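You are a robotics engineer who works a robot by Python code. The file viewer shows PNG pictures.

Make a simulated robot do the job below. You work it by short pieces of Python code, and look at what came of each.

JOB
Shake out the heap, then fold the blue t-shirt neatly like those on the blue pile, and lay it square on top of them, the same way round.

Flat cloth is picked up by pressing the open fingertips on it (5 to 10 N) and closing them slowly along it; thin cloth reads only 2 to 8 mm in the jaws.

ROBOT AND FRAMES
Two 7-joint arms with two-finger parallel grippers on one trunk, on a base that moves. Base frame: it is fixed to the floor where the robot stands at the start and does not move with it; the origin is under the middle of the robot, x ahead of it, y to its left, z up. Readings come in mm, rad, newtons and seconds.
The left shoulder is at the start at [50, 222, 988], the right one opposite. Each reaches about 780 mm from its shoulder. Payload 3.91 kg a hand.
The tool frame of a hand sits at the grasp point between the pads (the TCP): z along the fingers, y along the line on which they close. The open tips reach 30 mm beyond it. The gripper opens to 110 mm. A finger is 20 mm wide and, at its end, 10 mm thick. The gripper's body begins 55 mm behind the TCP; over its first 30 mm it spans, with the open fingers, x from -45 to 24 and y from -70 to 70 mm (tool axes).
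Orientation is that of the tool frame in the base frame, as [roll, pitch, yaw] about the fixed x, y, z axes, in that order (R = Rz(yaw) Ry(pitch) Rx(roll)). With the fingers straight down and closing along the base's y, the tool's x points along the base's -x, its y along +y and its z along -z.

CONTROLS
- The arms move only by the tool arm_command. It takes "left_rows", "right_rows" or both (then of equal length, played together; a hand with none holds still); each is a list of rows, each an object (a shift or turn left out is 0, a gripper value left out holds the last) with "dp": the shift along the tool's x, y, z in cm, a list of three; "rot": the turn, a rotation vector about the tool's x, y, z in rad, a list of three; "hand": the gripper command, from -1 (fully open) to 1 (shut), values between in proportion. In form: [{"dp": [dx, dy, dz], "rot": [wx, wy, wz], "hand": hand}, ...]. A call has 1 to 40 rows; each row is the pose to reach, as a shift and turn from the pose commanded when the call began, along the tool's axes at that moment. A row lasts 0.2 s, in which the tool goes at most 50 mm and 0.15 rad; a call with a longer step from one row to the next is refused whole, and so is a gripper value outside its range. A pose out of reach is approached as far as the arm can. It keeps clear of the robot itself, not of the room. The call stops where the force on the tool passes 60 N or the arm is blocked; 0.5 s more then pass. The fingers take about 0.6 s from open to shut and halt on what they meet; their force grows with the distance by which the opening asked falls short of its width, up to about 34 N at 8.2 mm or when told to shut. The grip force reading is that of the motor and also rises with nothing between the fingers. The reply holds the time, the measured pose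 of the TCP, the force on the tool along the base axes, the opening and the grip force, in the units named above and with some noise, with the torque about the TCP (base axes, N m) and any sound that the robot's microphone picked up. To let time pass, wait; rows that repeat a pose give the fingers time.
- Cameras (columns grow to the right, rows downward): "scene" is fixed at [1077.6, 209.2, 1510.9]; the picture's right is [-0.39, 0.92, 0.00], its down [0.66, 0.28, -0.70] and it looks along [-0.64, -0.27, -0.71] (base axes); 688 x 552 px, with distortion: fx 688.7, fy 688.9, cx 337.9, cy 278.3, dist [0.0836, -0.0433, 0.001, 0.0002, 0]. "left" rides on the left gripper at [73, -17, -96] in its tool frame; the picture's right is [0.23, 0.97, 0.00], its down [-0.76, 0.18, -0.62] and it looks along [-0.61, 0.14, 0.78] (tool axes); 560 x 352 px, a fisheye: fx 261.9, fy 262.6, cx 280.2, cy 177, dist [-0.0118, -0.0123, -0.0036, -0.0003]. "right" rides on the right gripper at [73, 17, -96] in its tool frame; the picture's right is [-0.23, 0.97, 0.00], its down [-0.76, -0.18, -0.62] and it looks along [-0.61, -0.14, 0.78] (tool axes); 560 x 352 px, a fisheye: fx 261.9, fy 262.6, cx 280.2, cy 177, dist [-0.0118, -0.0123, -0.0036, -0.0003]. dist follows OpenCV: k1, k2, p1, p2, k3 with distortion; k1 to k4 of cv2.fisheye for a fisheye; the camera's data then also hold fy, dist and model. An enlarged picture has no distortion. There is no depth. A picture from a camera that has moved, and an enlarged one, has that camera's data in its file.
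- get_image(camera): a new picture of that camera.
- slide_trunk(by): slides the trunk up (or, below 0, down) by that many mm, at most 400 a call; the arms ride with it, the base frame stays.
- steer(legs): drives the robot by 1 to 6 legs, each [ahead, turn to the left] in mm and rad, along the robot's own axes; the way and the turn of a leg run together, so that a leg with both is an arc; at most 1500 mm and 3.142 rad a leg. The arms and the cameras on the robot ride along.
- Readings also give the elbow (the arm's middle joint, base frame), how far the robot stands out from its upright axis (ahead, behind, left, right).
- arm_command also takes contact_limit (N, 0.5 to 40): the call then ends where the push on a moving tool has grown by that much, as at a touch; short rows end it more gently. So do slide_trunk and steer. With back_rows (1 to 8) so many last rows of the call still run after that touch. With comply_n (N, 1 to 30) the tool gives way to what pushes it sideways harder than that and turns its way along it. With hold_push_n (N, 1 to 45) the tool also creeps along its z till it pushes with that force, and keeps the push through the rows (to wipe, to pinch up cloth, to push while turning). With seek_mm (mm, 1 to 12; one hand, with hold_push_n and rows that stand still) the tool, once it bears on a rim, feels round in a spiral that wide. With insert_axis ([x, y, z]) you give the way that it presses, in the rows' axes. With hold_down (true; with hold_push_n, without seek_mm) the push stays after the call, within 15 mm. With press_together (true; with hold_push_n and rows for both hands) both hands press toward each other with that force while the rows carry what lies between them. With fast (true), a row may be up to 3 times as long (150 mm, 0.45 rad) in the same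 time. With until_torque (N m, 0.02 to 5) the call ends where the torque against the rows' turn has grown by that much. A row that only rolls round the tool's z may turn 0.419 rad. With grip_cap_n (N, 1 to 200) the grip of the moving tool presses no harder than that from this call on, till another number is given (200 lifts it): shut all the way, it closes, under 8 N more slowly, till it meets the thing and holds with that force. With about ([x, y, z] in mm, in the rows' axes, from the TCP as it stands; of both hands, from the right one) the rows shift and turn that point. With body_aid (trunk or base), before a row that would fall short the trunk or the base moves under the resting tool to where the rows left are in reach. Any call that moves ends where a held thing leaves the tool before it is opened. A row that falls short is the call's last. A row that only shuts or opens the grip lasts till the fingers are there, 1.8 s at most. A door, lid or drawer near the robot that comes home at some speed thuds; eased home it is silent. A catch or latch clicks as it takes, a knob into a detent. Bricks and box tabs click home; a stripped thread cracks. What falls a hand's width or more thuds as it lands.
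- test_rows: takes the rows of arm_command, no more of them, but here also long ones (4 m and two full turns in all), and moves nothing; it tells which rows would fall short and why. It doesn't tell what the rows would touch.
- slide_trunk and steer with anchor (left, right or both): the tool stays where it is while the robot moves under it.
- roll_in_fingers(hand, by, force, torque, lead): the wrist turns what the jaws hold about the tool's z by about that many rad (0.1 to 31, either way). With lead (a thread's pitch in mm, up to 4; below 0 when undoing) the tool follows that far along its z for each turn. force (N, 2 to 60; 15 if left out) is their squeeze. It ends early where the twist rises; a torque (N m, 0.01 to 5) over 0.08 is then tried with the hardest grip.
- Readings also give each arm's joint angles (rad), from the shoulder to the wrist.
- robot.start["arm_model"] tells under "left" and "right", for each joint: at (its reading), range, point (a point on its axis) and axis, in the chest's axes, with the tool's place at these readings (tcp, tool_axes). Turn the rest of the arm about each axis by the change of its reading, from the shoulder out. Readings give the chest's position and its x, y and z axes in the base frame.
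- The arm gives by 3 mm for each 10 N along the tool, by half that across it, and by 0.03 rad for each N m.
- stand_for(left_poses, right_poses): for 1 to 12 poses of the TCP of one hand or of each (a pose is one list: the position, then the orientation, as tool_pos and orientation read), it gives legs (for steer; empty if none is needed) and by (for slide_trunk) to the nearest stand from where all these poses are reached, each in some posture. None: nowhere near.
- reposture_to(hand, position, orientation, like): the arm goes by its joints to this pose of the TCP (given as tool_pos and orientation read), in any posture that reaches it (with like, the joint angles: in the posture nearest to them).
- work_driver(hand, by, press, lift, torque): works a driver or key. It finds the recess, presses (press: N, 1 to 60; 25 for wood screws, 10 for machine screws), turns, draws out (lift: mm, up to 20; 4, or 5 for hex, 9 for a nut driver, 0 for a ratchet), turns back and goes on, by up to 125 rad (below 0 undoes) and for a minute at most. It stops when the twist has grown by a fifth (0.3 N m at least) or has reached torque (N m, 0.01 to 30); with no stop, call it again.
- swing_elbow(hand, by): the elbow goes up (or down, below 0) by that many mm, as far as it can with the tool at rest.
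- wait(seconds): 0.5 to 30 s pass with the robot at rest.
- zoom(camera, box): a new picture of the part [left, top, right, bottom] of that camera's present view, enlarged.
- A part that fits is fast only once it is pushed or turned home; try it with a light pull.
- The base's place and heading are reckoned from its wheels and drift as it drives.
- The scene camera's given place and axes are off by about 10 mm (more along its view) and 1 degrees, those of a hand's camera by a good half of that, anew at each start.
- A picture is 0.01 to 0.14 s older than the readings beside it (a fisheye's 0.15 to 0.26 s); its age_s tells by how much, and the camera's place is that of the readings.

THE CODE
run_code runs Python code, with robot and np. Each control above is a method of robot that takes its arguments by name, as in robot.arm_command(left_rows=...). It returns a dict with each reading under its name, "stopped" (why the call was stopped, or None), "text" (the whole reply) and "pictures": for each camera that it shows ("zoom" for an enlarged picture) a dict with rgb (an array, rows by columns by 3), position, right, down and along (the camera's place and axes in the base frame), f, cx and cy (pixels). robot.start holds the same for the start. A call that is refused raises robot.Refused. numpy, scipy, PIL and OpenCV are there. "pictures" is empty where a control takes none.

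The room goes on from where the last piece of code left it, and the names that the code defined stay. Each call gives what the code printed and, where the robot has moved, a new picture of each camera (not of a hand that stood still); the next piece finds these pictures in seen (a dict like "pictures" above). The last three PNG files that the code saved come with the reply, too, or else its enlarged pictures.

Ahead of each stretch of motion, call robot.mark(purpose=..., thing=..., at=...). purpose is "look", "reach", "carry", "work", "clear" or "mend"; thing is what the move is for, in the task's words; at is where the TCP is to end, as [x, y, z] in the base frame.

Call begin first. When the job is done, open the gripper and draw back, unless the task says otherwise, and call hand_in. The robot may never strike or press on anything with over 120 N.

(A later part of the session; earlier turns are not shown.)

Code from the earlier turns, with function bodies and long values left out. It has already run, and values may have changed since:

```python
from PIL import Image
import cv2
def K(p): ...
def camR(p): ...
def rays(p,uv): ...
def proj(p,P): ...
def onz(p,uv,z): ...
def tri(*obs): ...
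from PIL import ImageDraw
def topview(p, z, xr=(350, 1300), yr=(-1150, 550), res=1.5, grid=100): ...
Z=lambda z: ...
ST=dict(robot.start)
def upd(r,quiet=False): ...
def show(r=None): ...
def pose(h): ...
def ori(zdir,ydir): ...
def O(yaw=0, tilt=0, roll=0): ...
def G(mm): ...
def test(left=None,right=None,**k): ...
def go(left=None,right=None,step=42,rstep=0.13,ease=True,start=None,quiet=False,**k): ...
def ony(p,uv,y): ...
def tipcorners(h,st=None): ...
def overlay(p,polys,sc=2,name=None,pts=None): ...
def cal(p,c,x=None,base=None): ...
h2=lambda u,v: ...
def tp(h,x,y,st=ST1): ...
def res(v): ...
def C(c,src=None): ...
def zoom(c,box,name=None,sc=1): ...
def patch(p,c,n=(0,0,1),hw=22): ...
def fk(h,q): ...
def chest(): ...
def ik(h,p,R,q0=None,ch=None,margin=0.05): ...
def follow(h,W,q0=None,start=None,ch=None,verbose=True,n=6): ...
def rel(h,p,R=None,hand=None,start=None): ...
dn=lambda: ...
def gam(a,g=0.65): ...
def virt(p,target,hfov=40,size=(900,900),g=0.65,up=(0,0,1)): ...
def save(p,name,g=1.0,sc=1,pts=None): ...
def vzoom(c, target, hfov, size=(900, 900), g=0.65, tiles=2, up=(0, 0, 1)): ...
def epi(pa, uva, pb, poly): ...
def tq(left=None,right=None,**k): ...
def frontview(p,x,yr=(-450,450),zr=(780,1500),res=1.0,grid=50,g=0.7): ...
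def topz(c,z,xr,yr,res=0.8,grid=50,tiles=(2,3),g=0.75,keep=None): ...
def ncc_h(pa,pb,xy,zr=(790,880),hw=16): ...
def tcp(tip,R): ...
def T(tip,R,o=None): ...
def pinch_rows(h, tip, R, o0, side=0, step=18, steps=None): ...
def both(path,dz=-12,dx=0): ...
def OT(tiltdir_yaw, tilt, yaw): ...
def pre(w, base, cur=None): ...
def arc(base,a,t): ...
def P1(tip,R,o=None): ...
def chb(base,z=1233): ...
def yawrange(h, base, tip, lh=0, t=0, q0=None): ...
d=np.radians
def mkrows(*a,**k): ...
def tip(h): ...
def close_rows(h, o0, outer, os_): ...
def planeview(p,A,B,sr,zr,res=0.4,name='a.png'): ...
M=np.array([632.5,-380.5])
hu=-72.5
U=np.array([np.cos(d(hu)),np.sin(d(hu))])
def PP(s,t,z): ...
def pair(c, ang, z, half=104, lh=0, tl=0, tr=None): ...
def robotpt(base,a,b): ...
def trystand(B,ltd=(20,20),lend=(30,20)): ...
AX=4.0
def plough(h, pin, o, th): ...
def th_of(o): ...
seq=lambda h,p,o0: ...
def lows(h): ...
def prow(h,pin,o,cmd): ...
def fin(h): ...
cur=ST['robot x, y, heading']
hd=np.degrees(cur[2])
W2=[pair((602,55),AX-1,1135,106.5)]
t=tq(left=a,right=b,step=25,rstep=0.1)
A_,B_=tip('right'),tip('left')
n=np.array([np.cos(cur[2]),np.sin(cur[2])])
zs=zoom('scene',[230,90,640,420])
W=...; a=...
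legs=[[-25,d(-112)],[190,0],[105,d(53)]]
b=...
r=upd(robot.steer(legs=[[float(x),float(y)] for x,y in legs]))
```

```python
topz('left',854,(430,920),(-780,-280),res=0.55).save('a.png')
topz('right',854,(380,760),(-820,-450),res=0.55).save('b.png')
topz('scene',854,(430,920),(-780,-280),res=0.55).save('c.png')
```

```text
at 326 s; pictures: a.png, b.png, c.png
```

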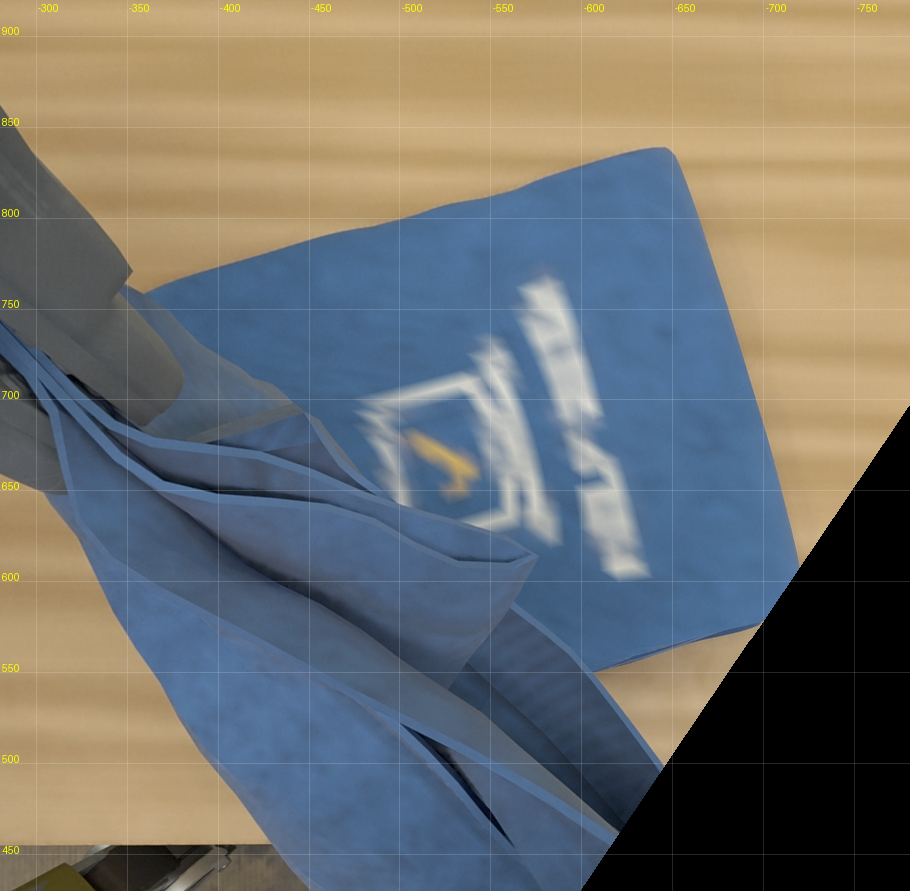

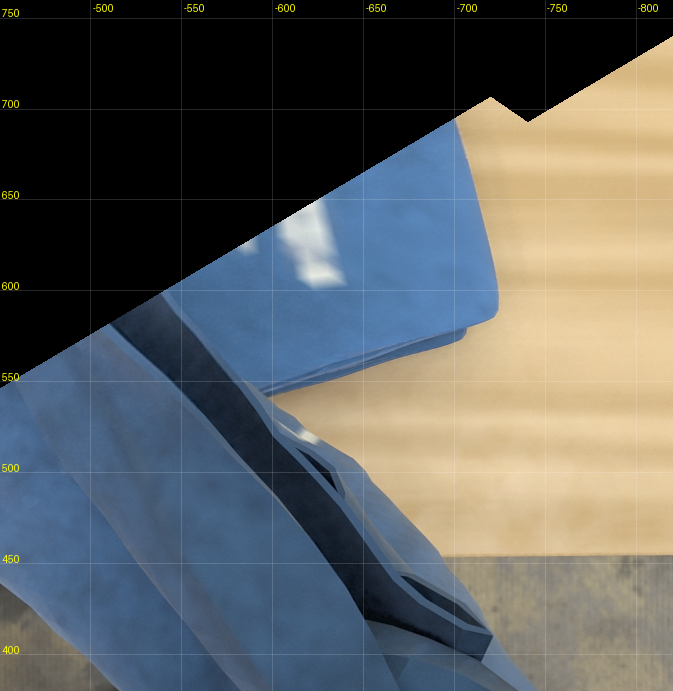

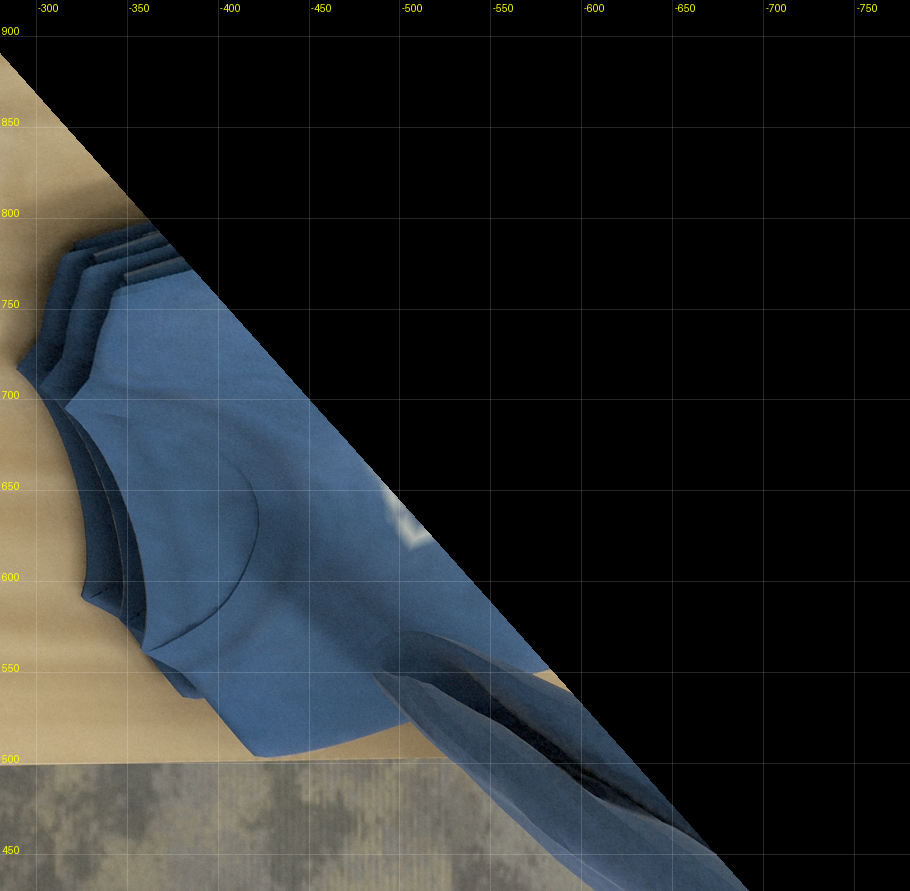

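```python
M=np.array([625,-388.5]); hu=-73.8; U=np.array([np.cos(d(hu)),np.sin(d(hu))]); V=np.array([-U[1],U[0]])
cur=ST['robot x, y, heading']; hd=np.degrees(cur[2]); c0=(tip('left')+tip('right'))[:2]/2
def lay(s,z_,l=(20,20),t=0,da=0,half=106.5): return pair(M+s*U+t*V,hu-90+da,z_,half,hu,l[0],l[1])
W=[pair(c0*(1-f)+(M+303*U)*f,(hd-90)*(1-f)+(hu-90)*f,1196-6*f,106.5,hu,24*f) for f in (0.33,0.66,1)]
rest=[lay(303,1155,(24,24)),lay(230,1095,(24,24)),lay(160,1030,(26,26)),lay(90,955,(28,28)),lay(20,880,(30,30)),lay(-35,895,(30,30))]
t=tq(left=[w[0] for w in W+rest],right=[w[1] for w in W+rest]); print(t)
if 'OK' in t:
    robot.mark(purpose='carry',thing='blue t-shirt',at=lay(20,880,(30,30))[0][0].round().tolist())
    go(left=[w[0] for w in W],right=[w[1] for w in W],step=20,rstep=0.07)
    topz('left',854,(560,940),(-800,-450),res=0.5).save('a.png')
    topz('right',854,(440,820),(-850,-500),res=0.5).save('b.png')
```

```text
20 OK
t 329.8 stopped: None
  left [808.4, -637.7, 1216.4] [-2.724, -0.002, -2.859] F [-0.6, 0.6, -0.4] open 4.4 g 34.2 q [1.817, 0.265, -1.468, 0.648, -1.525, 1.445, -1.646] el [671.0, -313.0, 1307.0]
  right [604.6, -697.7, 1217.0] [2.721, 0.0, 0.283] F [-1.6, 0.6, 0.8] open 5.9 g 24.3 q [2.021, 0.065, -1.778, 1.058, -1.511, 1.585, -0.152] el [297.0, -649.0, 1360.0]
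  base [237.6, -264.9, -0.816] chest [238.3, -263.5, 1234.0]
   left joints allow a turn about the tool's z of [1.222, -4.538]
   right joints allow a turn about the tool's z of [3.142, -2.793]
at 332 s; pictures: scene, right, left, a.png, b.png
```

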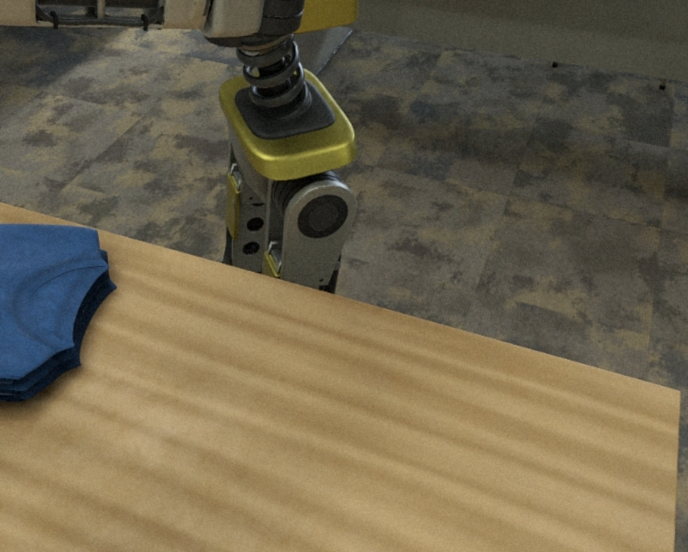

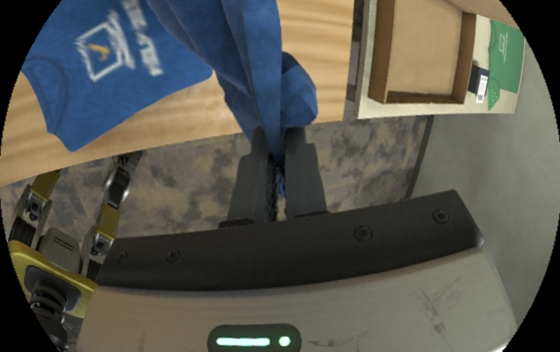

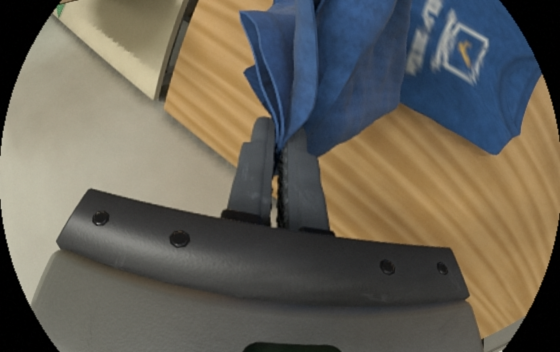

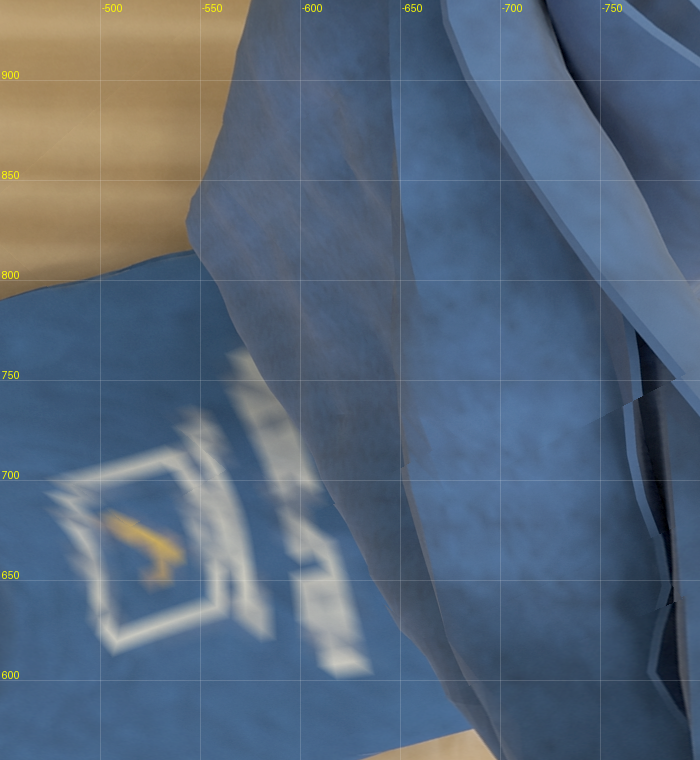

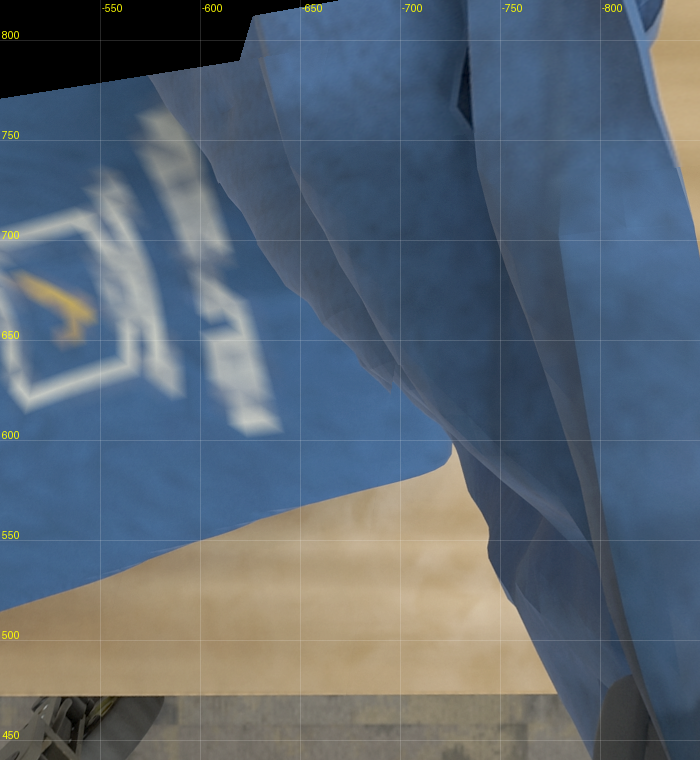

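```python
print(C('left')['position'].round(),C('right')['position'].round())
vl=vzoom('left',np.r_[M+250*U+40*V,900],65,size=(900,800),up=(1,0,0)); save(vl,'a.png',1.0,1)
vr=vzoom('right',np.r_[M+250*U-40*V,900],65,size=(900,800),up=(1,0,0)); save(vr,'b.png',1.0,1)
```

```text
[ 734. -631. 1312.] [ 669. -652. 1315.]
at 332 s; pictures: a.png, b.png
```

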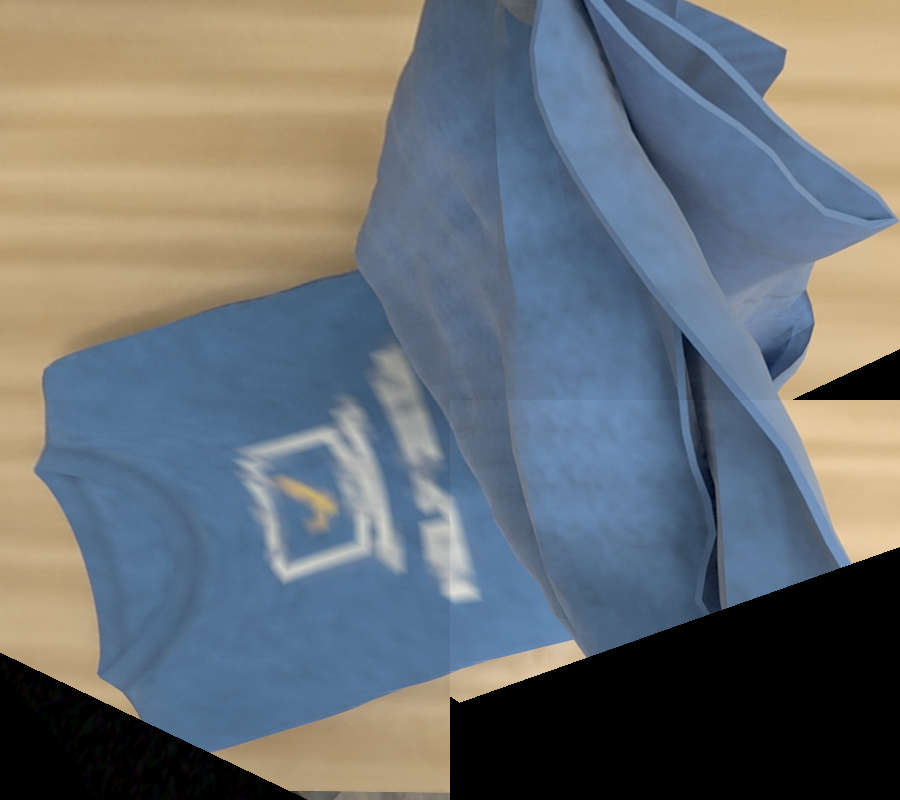

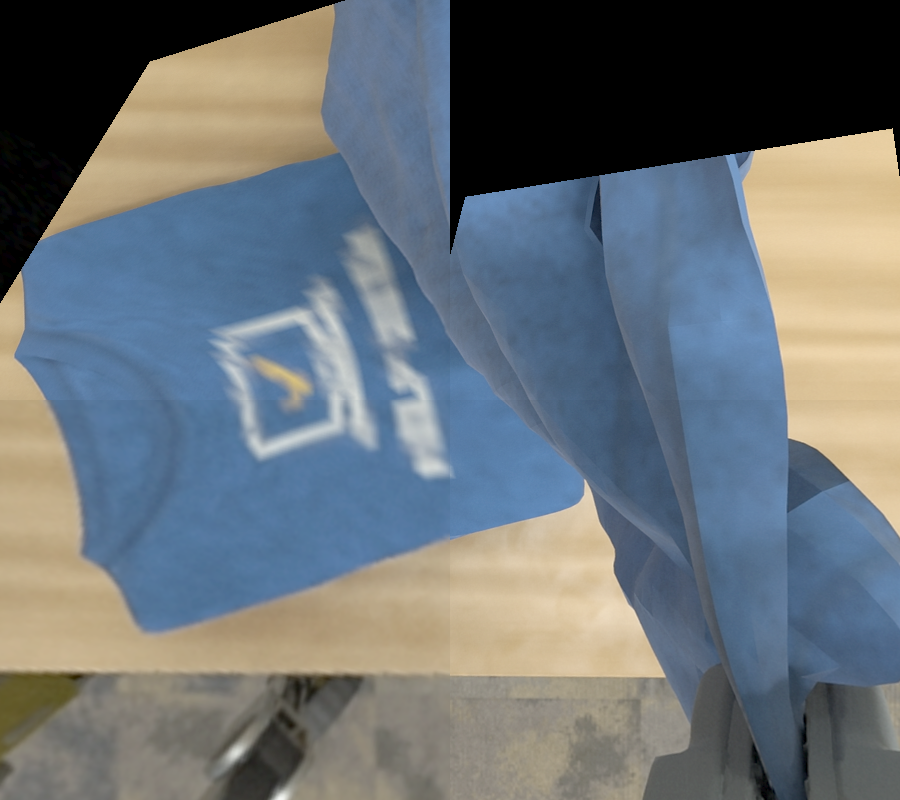

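```python
def st(p): p=np.array(p); return np.round([(p[:2]-M)@U,(p[:2]-M)@V,p[2]],1)
X,e=tri((vl,(357,250)),(vr,(322,115))); print('corner',st(X),e)
print('neck far',st(tri((vl,(35,468)),(vr,(15,355)))[0]),'neck near',st(tri((vl,(98,674)),(vr,(82,552)))[0]))
print('tick',st(tri((vl,(282,582)),(vr,(260,458)))[0]))
print('corners',st(onz(vl,np.array([(45,370)]),854)[0]),st(onz(vr,np.array([(143,632)]),854)[0]),st(onz(vr,np.array([(583,500)]),854)[0]))
print('necks',[st(p) for p in onz(vl,np.array([(35,468),(98,674)]),854)],[st(p) for p in onz(vr,np.array([(15,355),(82,552)]),854)])
for uv in ((385,320),(420,385),(470,470),(520,550)):
    X,e,_=epi(vl,uv,vr,[(322,115),(345,160),(400,250),(450,330),(500,398),(560,450),(590,490),(615,545),(630,605)]); print(uv,st(X),e)
```

```text
corner [224.1 137.9 906.8] [1.2, 1.2]
neck far [-45.8  76.  819.7] neck near [-26.5 -70.6 844.6]
tick [115.3 -42.5 859.7]
corners [ -3.2 134.1 854. ] [   7.9 -132.9  854. ] [ 313.5 -127.8  854. ]
necks [array([-27.9,  73.8, 854. ]), array([-25.2, -68.5, 854. ])] [array([-20.7,  68. , 854. ]), array([-16.1, -70.1, 854. ])]
(385, 320) [ 240.4   73.6 1054.6] 0.0
(420, 385) [ 246.3   47.1 1059.1] 0.0
(470, 470) [ 255.4   13.9 1070.6] 0.1
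(520, 550) [ 264.1  -16.1 1074.6] 0.1
at 332 s; pictures: none, as the robot has not moved
```

```python
r=upd(robot.wait(seconds=1.0),True)
vl=vzoom('left',np.r_[M+250*U+40*V,900],65,size=(900,800),up=(1,0,0)); save(vl,'a.png',1.0,1)
vr=vzoom('right',np.r_[M+250*U-40*V,900],65,size=(900,800),up=(1,0,0)); save(vr,'b.png',1.0,1)
```

```text
at 333 s; pictures: scene, a.png, b.png
```

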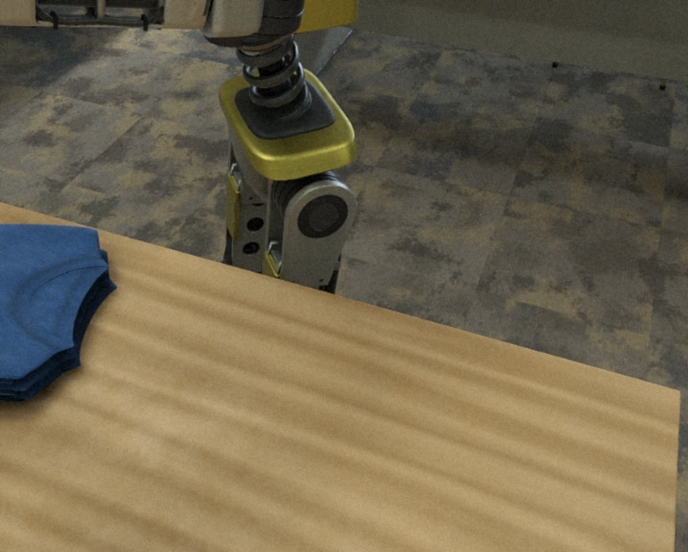

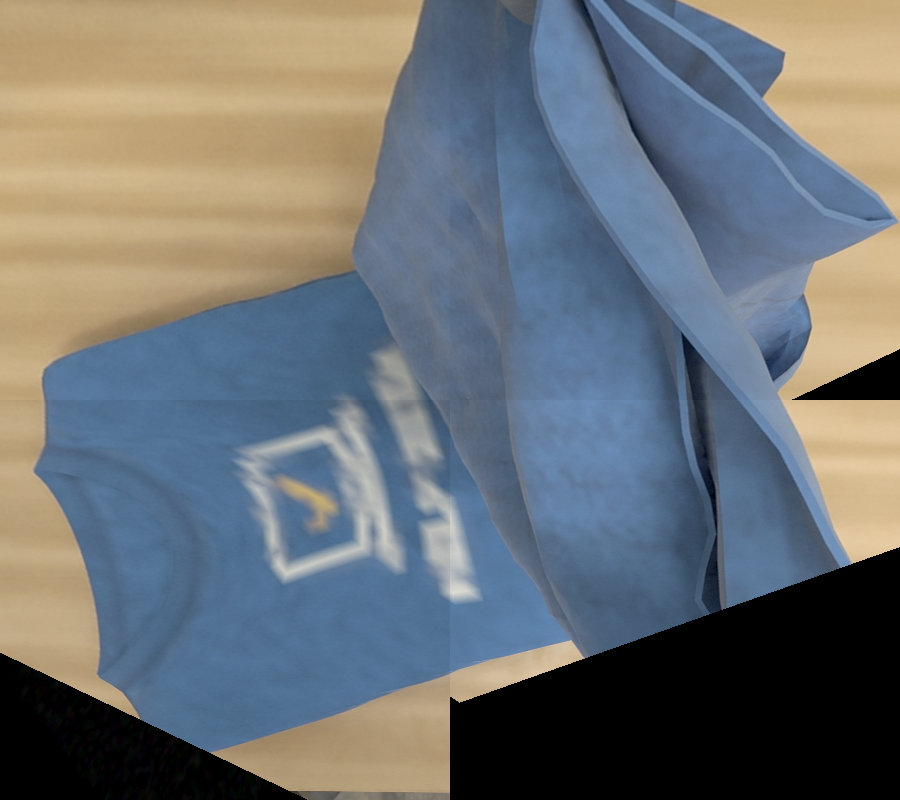

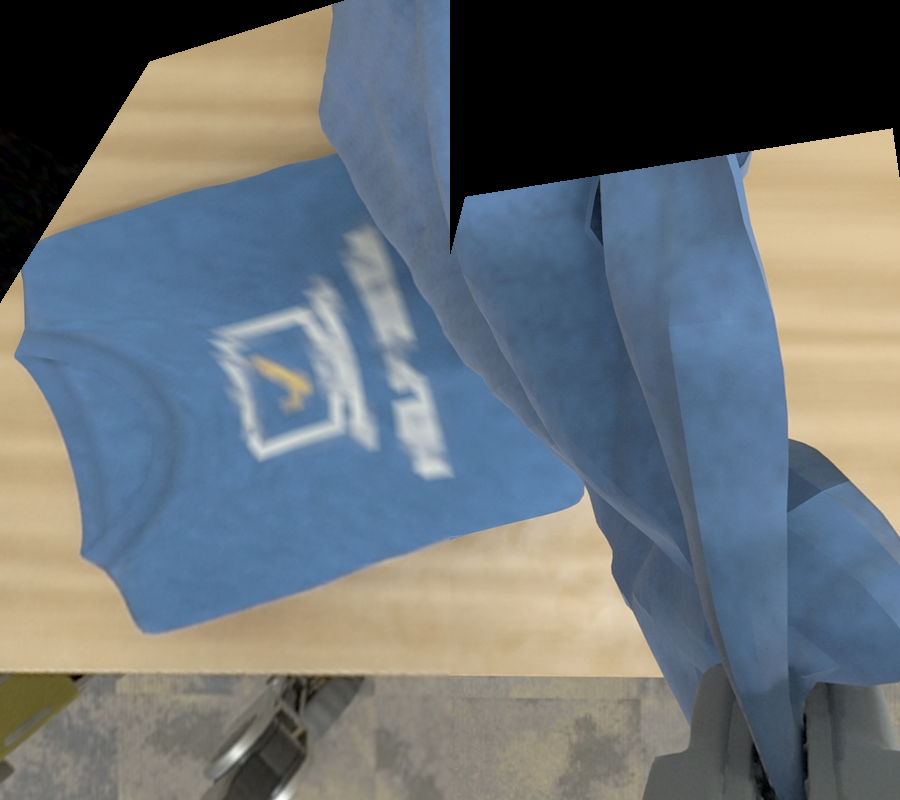

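```python
def lay2(sl,sr,z_,l=(24,24),t=0,dz=0,half=106.5):
    da=-np.degrees(np.arcsin((sl-sr)/(2*half))); a,b=pair(M+(sl+sr)/2*U+t*V,hu-90+da,z_,half,hu,l[0],l[1])
    return (a[0]+[0,0,dz],)+a[1:],b
for sl,sr,l in ((385,335,42),(395,340,48),(375,330,38)):
    W=[lay2(sl-25,sr-15,1185,(l-4,l-8)),lay2(sl,sr,1160,(l,l-6)),lay2(sl,sr,1128,(l,l-6)),lay2(310,285,1118,(36,32)),lay2(240,232,1100,(30,28)),lay2(170,170,1048,(27,27))]
    print(sl,sr,l,[st(w[0]+w[1].apply([0,0,30])) for w in W[2]],tq(left=[w[0] for w in W],right=[w[1] for w in W],step=20))
```

```text
385 335 42 [array([ 385. ,  103.5, 1128. ]), array([ 335. , -103.5, 1128. ])] 19 OK
395 340 48 [array([ 395. ,  102.9, 1128. ]), array([ 340. , -102.9, 1128. ])] 20 OK
375 330 38 [array([ 375. ,  104.1, 1128. ]), array([ 330. , -104.1, 1128. ])] 18 OK
at 333 s; pictures: scene
```

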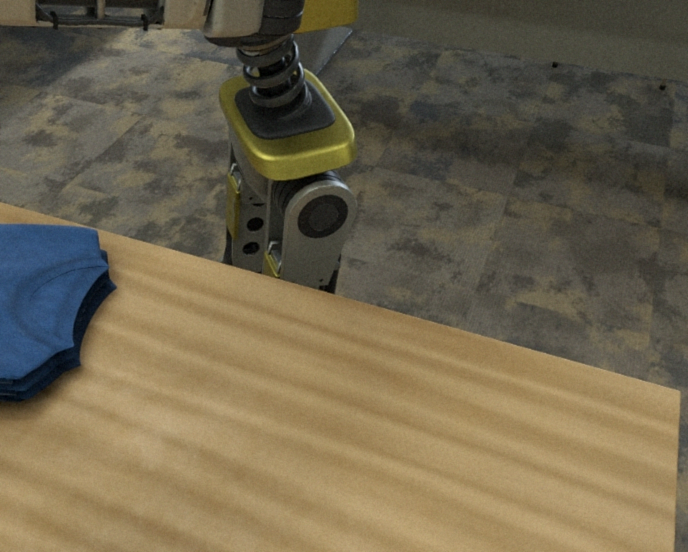

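```python
W=[lay2(365,328,1185,(42,36)),lay2(395,340,1165,(48,42)),lay2(395,340,1124,(48,42)),lay2(305,285,1118,(38,34)),lay2(226,224,1110,(30,28)),lay2(165,165,1045,(28,28))]
t=tq(left=[w[0] for w in W],right=[w[1] for w in W],step=16,rstep=0.07); print(t)
if 'OK' in t:
    go(left=[w[0] for w in W],right=[w[1] for w in W],step=16,rstep=0.07)
    topz('left',866,(560,940),(-800,-400),res=0.5).save('a.png')
    topz('right',866,(440,820),(-850,-450),res=0.5).save('b.png')
```

```text
28 OK
t 338.7 stopped: None
  left [769.7, -503.9, 1071.2] [-2.655, 0.005, -2.855] F [-1.3, 0.7, 1.1] open 4.4 g 34.1 q [1.595, 0.937, -1.59, 1.723, -1.724, 1.108, -1.218] el [732.0, -130.0, 1239.0]
  right [565.1, -562.5, 1072.1] [2.655, 0.002, 0.283] F [-2.3, -0.7, 3.0] open 5.9 g 24.1 q [1.929, -0.016, -1.916, 1.634, -1.658, 1.45, 0.532] el [321.0, -640.0, 1332.0]
  base [237.6, -264.9, -0.816] chest [238.2, -263.6, 1234.8]
   left joints allow a turn about the tool's z of [1.745, -4.189]
   right joints allow a turn about the tool's z of [2.443, -3.491]
at 339 s; pictures: scene, right, left, a.png, b.png
```

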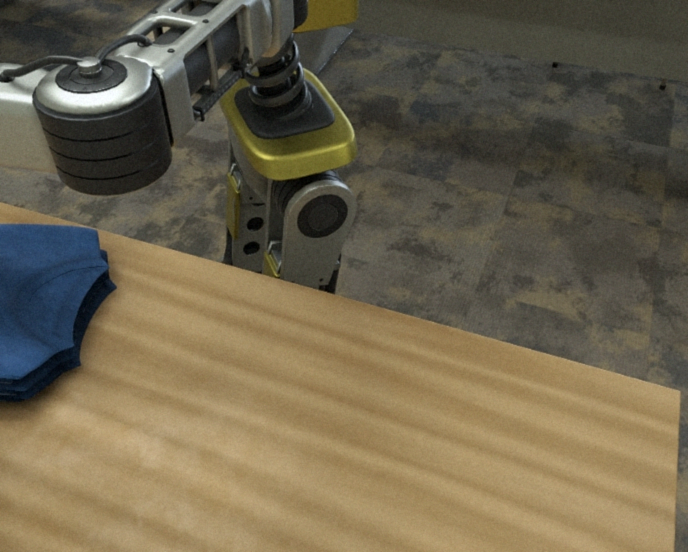

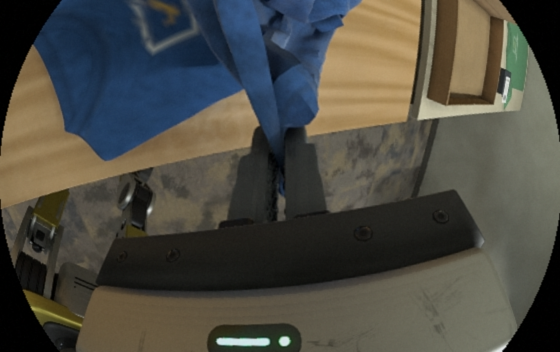

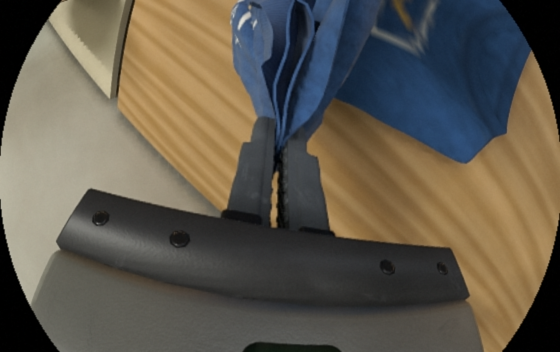

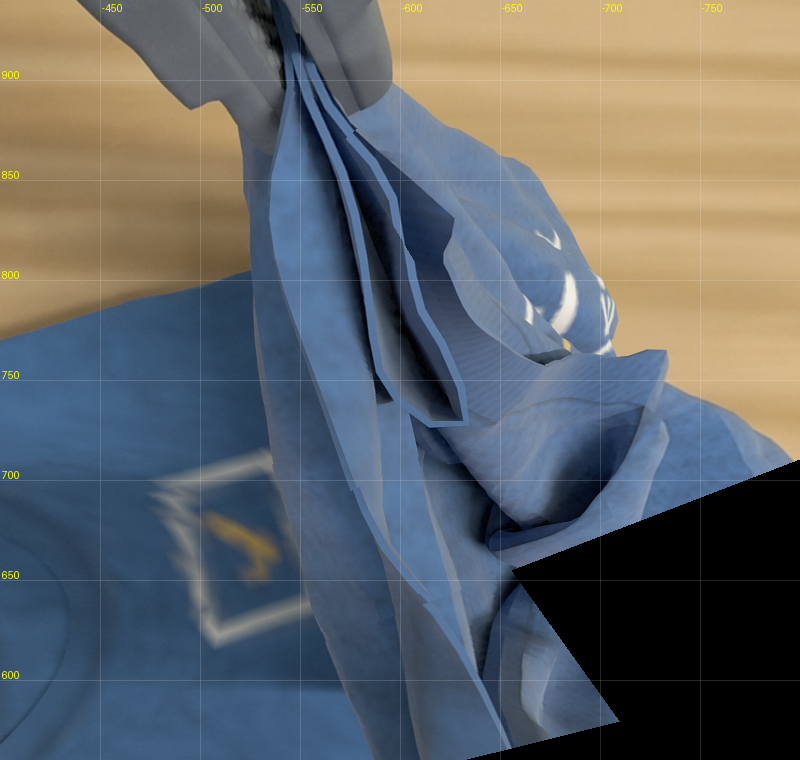

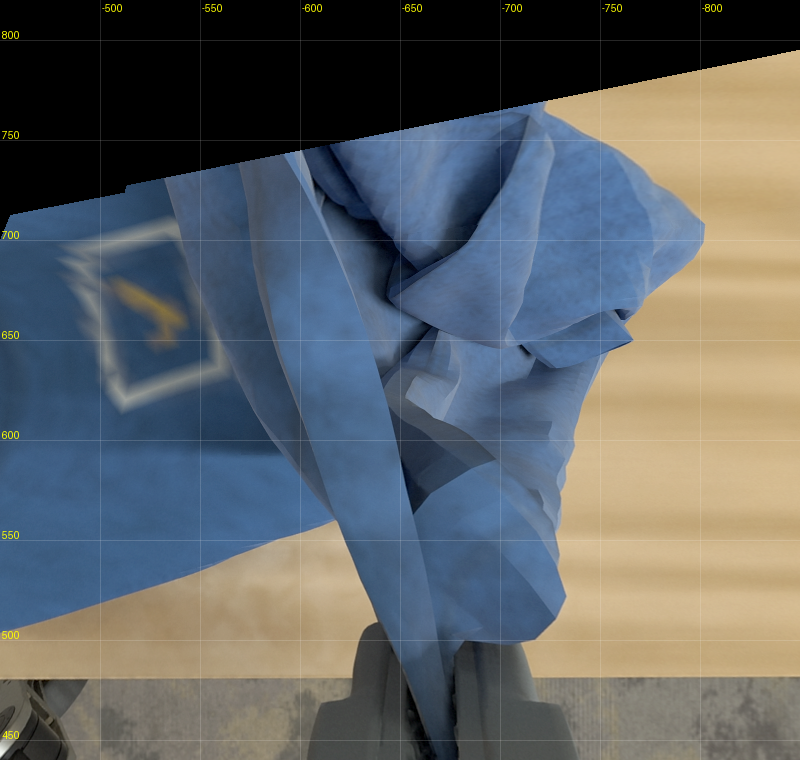

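```python
show()
print(ST['left_opening'],ST['right_opening'],C('left')['position'].round(),C('right')['position'].round())
vl=vzoom('left',np.r_[M+240*U+50*V,930],85,size=(1000,900),up=(1,0,0)); save(vl,'a.png',1.0,1)
vr=vzoom('right',np.r_[M+240*U-60*V,930],85,size=(1000,900),up=(1,0,0)); save(vr,'b.png',1.0,1)
```

```text
t 338.7 stopped: None
  left [769.7, -503.9, 1071.2] [-2.655, 0.005, -2.855] F [-1.3, 0.7, 1.1] open 4.4 g 34.1 q [1.595, 0.937, -1.59, 1.723, -1.724, 1.108, -1.218] el [732.0, -130.0, 1239.0]
  right [565.1, -562.5, 1072.1] [2.655, 0.002, 0.283] F [-2.3, -0.7, 3.0] open 5.9 g 24.1 q [1.929, -0.016, -1.916, 1.634, -1.658, 1.45, 0.532] el [321.0, -640.0, 1332.0]
  base [237.6, -264.9, -0.816] chest [238.2, -263.6, 1234.8]
   left joints allow a turn about the tool's z of [1.745, -4.189]
   left_mean force [-0.5, 0.46, -0.28]
   right_mean force [-1.34, 0.17, 0.8]
   right joints allow a turn about the tool's z of [2.443, -3.491]
   stopped in row 7 (left hand) the force on the tool changed by as much as was asked; the commanded pose now lies on the row's line, as far along as the tool got
   stopped in row 7 (right hand) the force on the tool changed by as much as was asked; the commanded pose now lies on the row's line, as far along as the tool got
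   stopped in row 5 (right hand) the force on the tool changed by as much as was asked; the commanded pose now lies on the row's line, as far along as the tool got
   right_still pressing with 7
   stopped in row 6 (left hand) the force on the tool changed by as much as was asked; the commanded pose now lies on the row's line, as far along as the tool got
   right hand out of reach, approached as far as the arm can row 8 (row 8: joint 2 at its end (1 is at the shoulder); short by 0.0 mm and 0.035 rad)
4.4 5.9 [ 693. -492. 1164.] [ 628. -510. 1168.]
at 339 s; pictures: a.png, b.png
```

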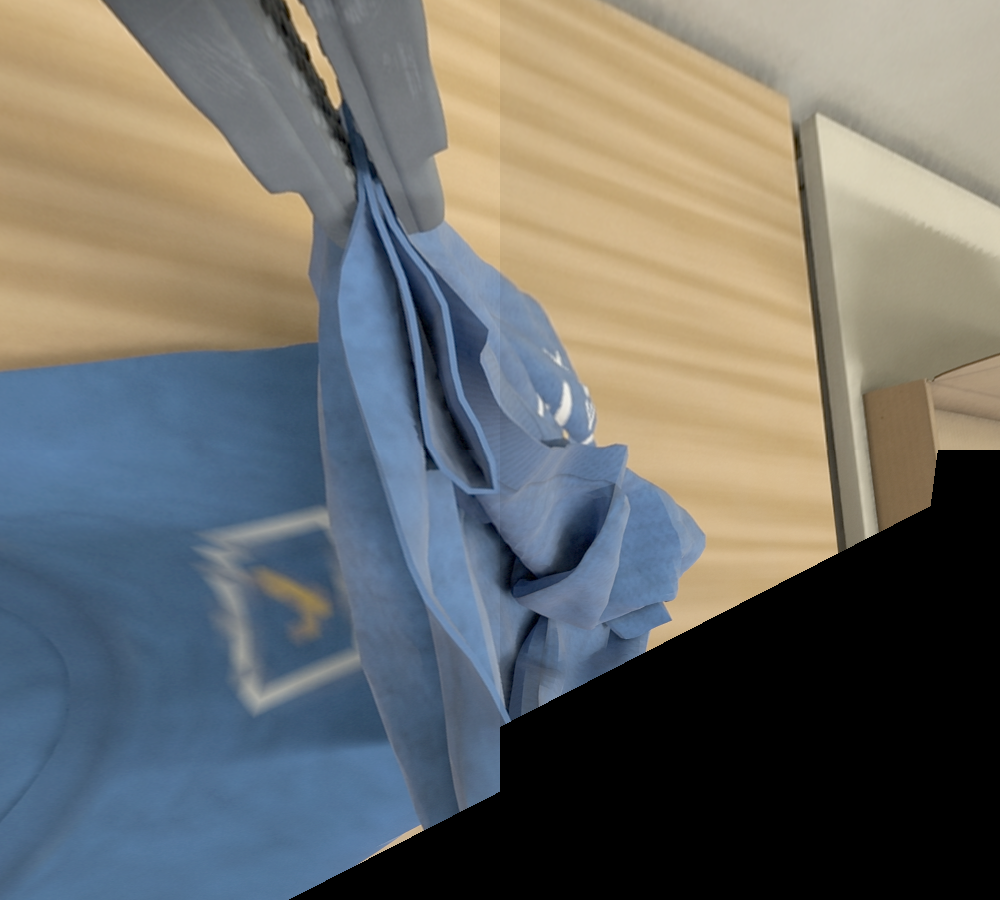

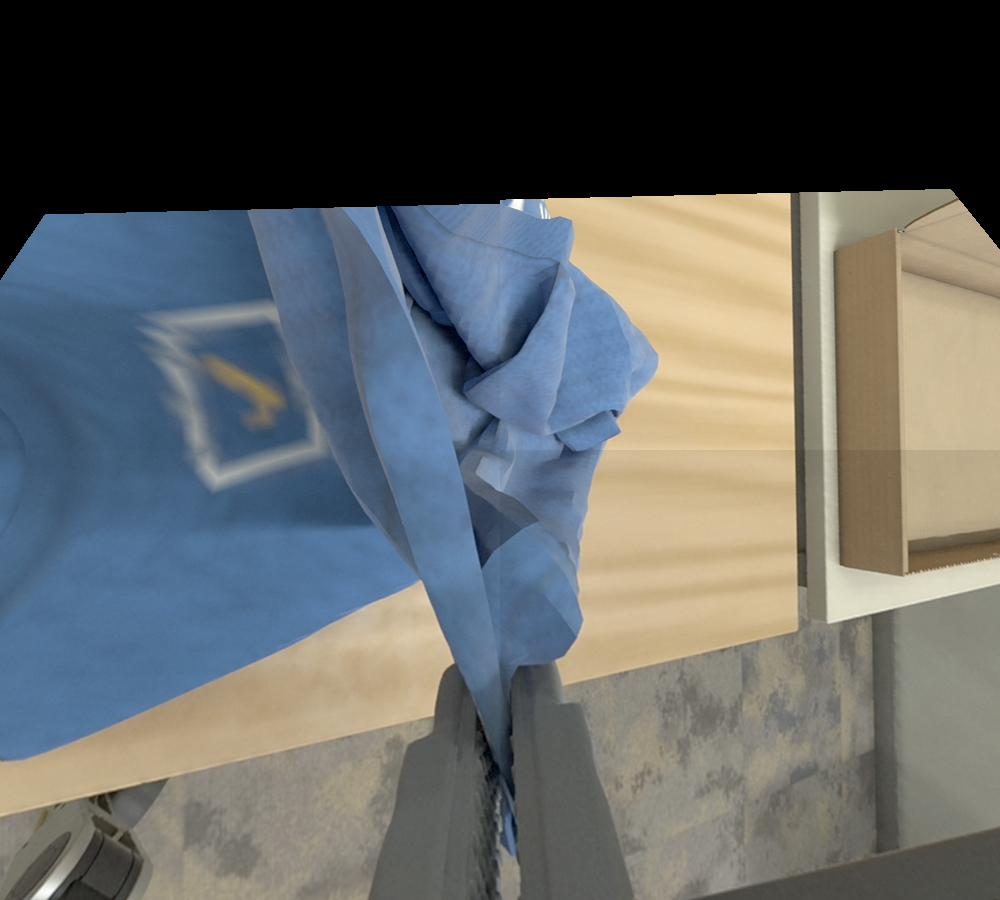

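```python
W=[lay2(95,95,968,(29,29)),lay2(50,50,912,(30,30)),lay2(22,22,880,(30,30))]
t=tq(left=[w[0] for w in W],right=[w[1] for w in W],step=16,rstep=0.07); print(t)
def pileview(cams,z=866,sr=(-90,430),tr=(-230,230),res=0.55,name='a.png',g=0.75):
    # top view in the pile's axes: s to the right, t upward
    xs=[(M+s*U+t*V) for s in sr for t in tr]; xr=(min(p[0] for p in xs),max(p[0] for p in xs)); yr=(min(p[1] for p in xs),max(p[1] for p in xs))
    im=np.array(topz(cams,z,xr,yr,res=res,grid=100000,g=g))
    Tt,S=np.meshgrid(np.arange(tr[1],tr[0],-res),np.arange(sr[0],sr[1],res),indexing='ij')
    X=M[0]+S*U[0]+Tt*V[0]; Y=M[1]+S*U[1]+Tt*V[1]
    o=Image.fromarray(cv2.remap(im,((yr[1]-Y)/res).astype(np.float32),((xr[1]-X)/res).astype(np.float32),cv2.INTER_LINEAR)); dr=ImageDraw.Draw(o,'RGBA')
    px=lambda s,t:((s-sr[0])/res,(tr[1]-t)/res)
    for s in range(int(np.ceil(sr[0]/50)*50),sr[1],50): dr.line([px(s,tr[0]),px(s,tr[1])],fill=(255,255,255,35)); dr.text((px(s,0)[0]+2,2),str(s),fill=(255,255,0,255))
    for t_ in range(int(np.ceil(tr[0]/50)*50),tr[1],50): dr.line([px(sr[0],t_),px(sr[1],t_)],fill=(255,255,255,35)); dr.text((2,px(0,t_)[1]-11),str(t_),fill=(255,255,0,255))
    dr.line([px(0,134),px(313,134),px(313,-134),px(0,-134),px(-24,-70),px(-24,70),px(0,134)],fill=(255,60,60,130))
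    o.save(name)
if 'OK' in t:
    go(left=[w[0] for w in W],right=[w[1] for w in W],step=16,rstep=0.07)
    vl=vzoom('left',np.r_[M+130*U+70*V,880],95,size=(900,800),up=(V[0],V[1],0)); save(vl,'a.png',1.0,1)
    vr=vzoom('right',np.r_[M+130*U-70*V,880],95,size=(900,800),up=(V[0],V[1],0)); save(vr,'b.png',1.0,1)
    zs=zoom('scene',[0,170,200,420]); save(zs,'c.png',0.6,1)
```

```text
15 OK
t 342.8 stopped: None
  left [729.7, -366.1, 906.1] [-2.614, 0.0, -2.866] F [-0.7, -1.1, 3.5] open 4.8 g 33.4 q [1.251, 1.316, -1.813, 2.042, -2.199, 0.641, -1.052] el [700.0, -16.0, 1200.0]
  right [525.5, -425.4, 905.5] [2.615, -0.004, 0.283] F [-0.2, -0.5, 1.6] open 5.9 g 24.2 q [1.407, -0.326, -2.018, 1.599, -2.072, 1.609, 0.956] el [379.0, -572.0, 1181.0]
  base [237.6, -264.9, -0.816] chest [238.3, -263.4, 1234.5]
   left joints allow a turn about the tool's z of [2.269, -4.189]
   right joints allow a turn about the tool's z of [2.443, -4.014]
at 344 s; pictures: scene, right, left, a.png, b.png, c.png
```

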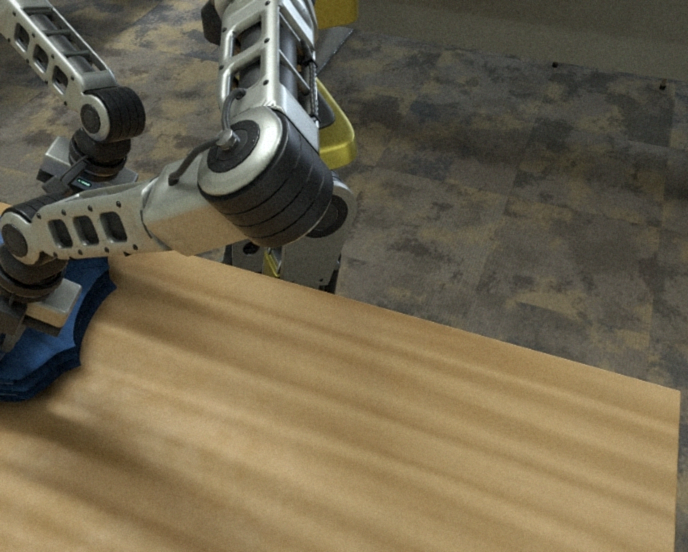

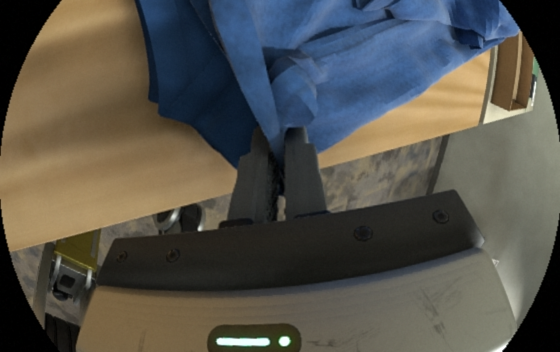

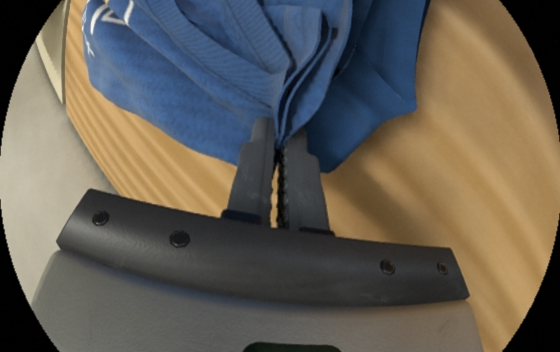

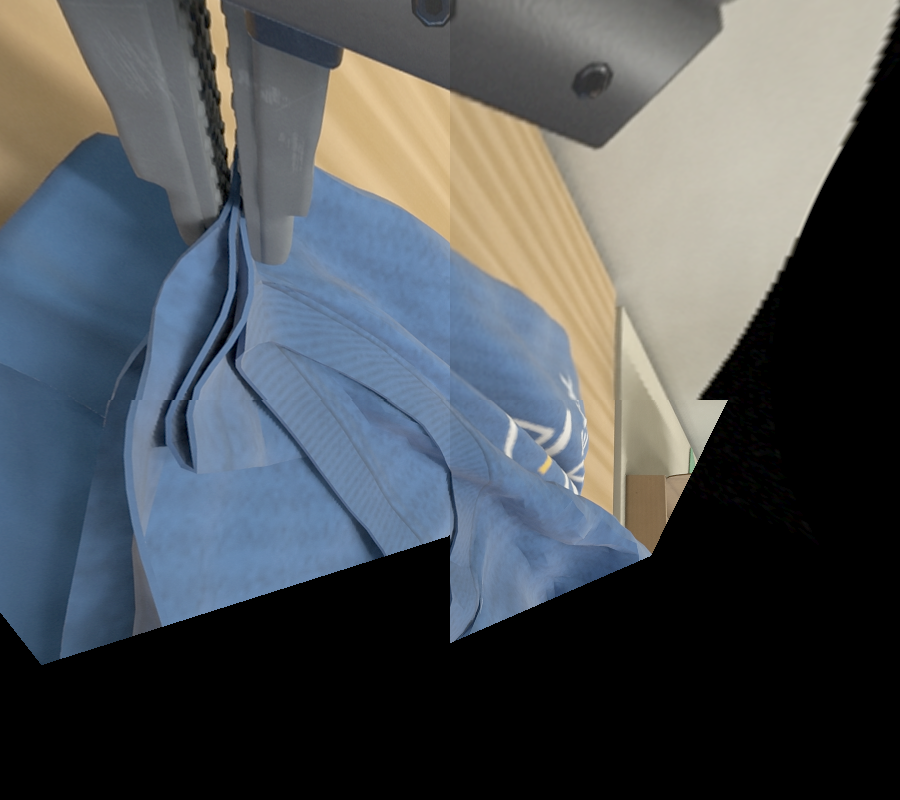

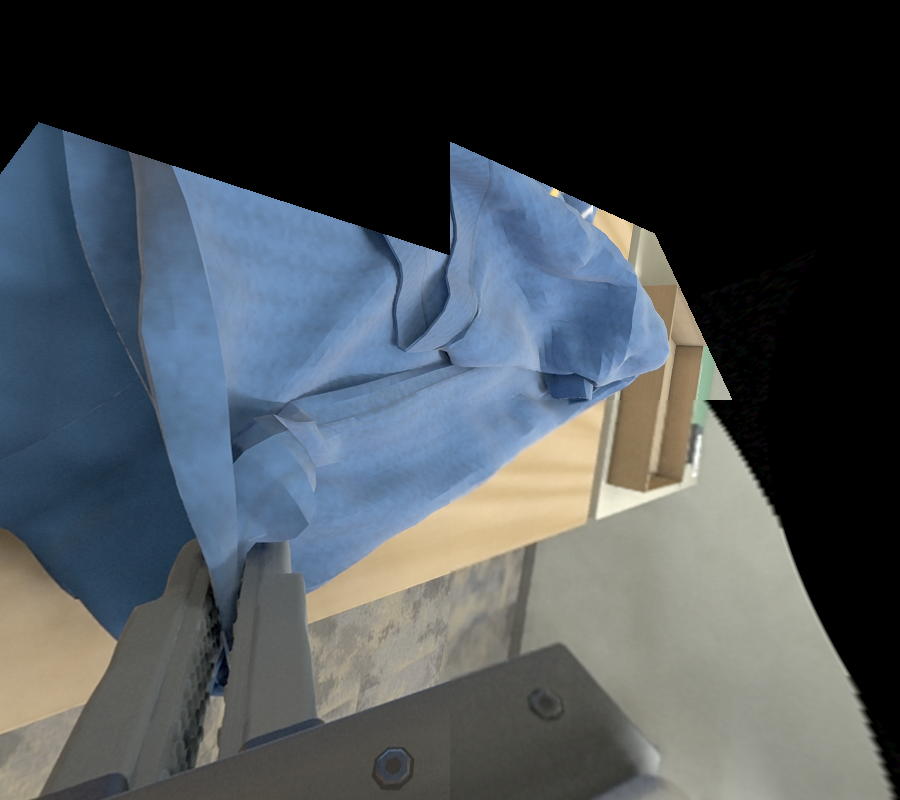

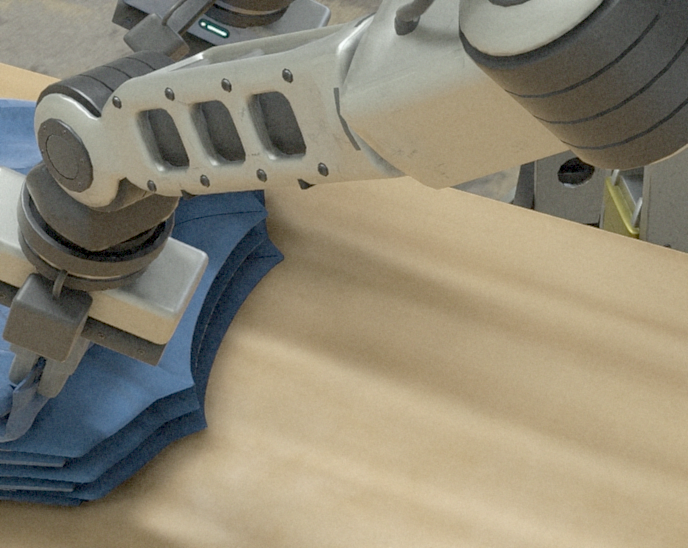

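```python
YR=hu-90
def PR(s,t,z_,lean=0,o=None,yaw=None,lh=None): return T(np.r_[M+s*U+t*V,z_],OT(hu if lh is None else lh,lean,YR if yaw is None else yaw),o)
def PL(s,t,z_,lean=0,o=None,yaw=None,lh=None): return T(np.r_[M+s*U+t*V,z_],OT(hu if lh is None else lh,lean,YR+180 if yaw is None else yaw),o)
b1=[PR(14,-106.5,880,29,22),PR(-20,-107,881,24,24),PR(-25,-107,915,22,36)]
b2=[PR(40,-105,985,14,40),PR(215,-50,1020,0,40)]
t=tq(right=b1+b2,step=16); print(t)
if 'OK' in t:
    robot.mark(purpose='mend',thing='blue t-shirt',at=b2[-1][0].round().tolist())
    go(right=b1,step=12,quiet=True)
    go(right=b2,step=36)
    pileview('right',875,name='a.png')
    vr=vzoom('right',np.r_[M+230*U-60*V,880],70,size=(1000,900),up=(V[0],V[1],0)); save(vr,'b.png',1.0,1)
    vl=vzoom('left',np.r_[M+200*U+20*V,880],80,size=(900,700)); save(vl,'c.png',1.0,1)
```

```text
25 OK
t 352.1 stopped: None
  left [729.8, -366.4, 906.1] [-2.614, 0.0, -2.866] F [-0.9, -1.1, 3.6] open 4.8 g 34.2 q [1.251, 1.316, -1.813, 2.042, -2.199, 0.642, -1.052] el [700.0, -17.0, 1200.0]
  right [637.1, -607.5, 1050.3] [-3.138, 0.0, 0.286] F [-1.5, -1.1, 2.3] open 39.2 g 0.0 q [1.562, -0.103, -1.527, 0.86, -1.602, 1.6, -0.136] el [350.0, -631.0, 1233.0]
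  base [237.6, -264.9, -0.816] chest [238.3, -263.5, 1234.5]
   right joints allow a turn about the tool's z of [3.142, -2.793]
at 355 s; pictures: scene, right, a.png, b.png, c.png
```

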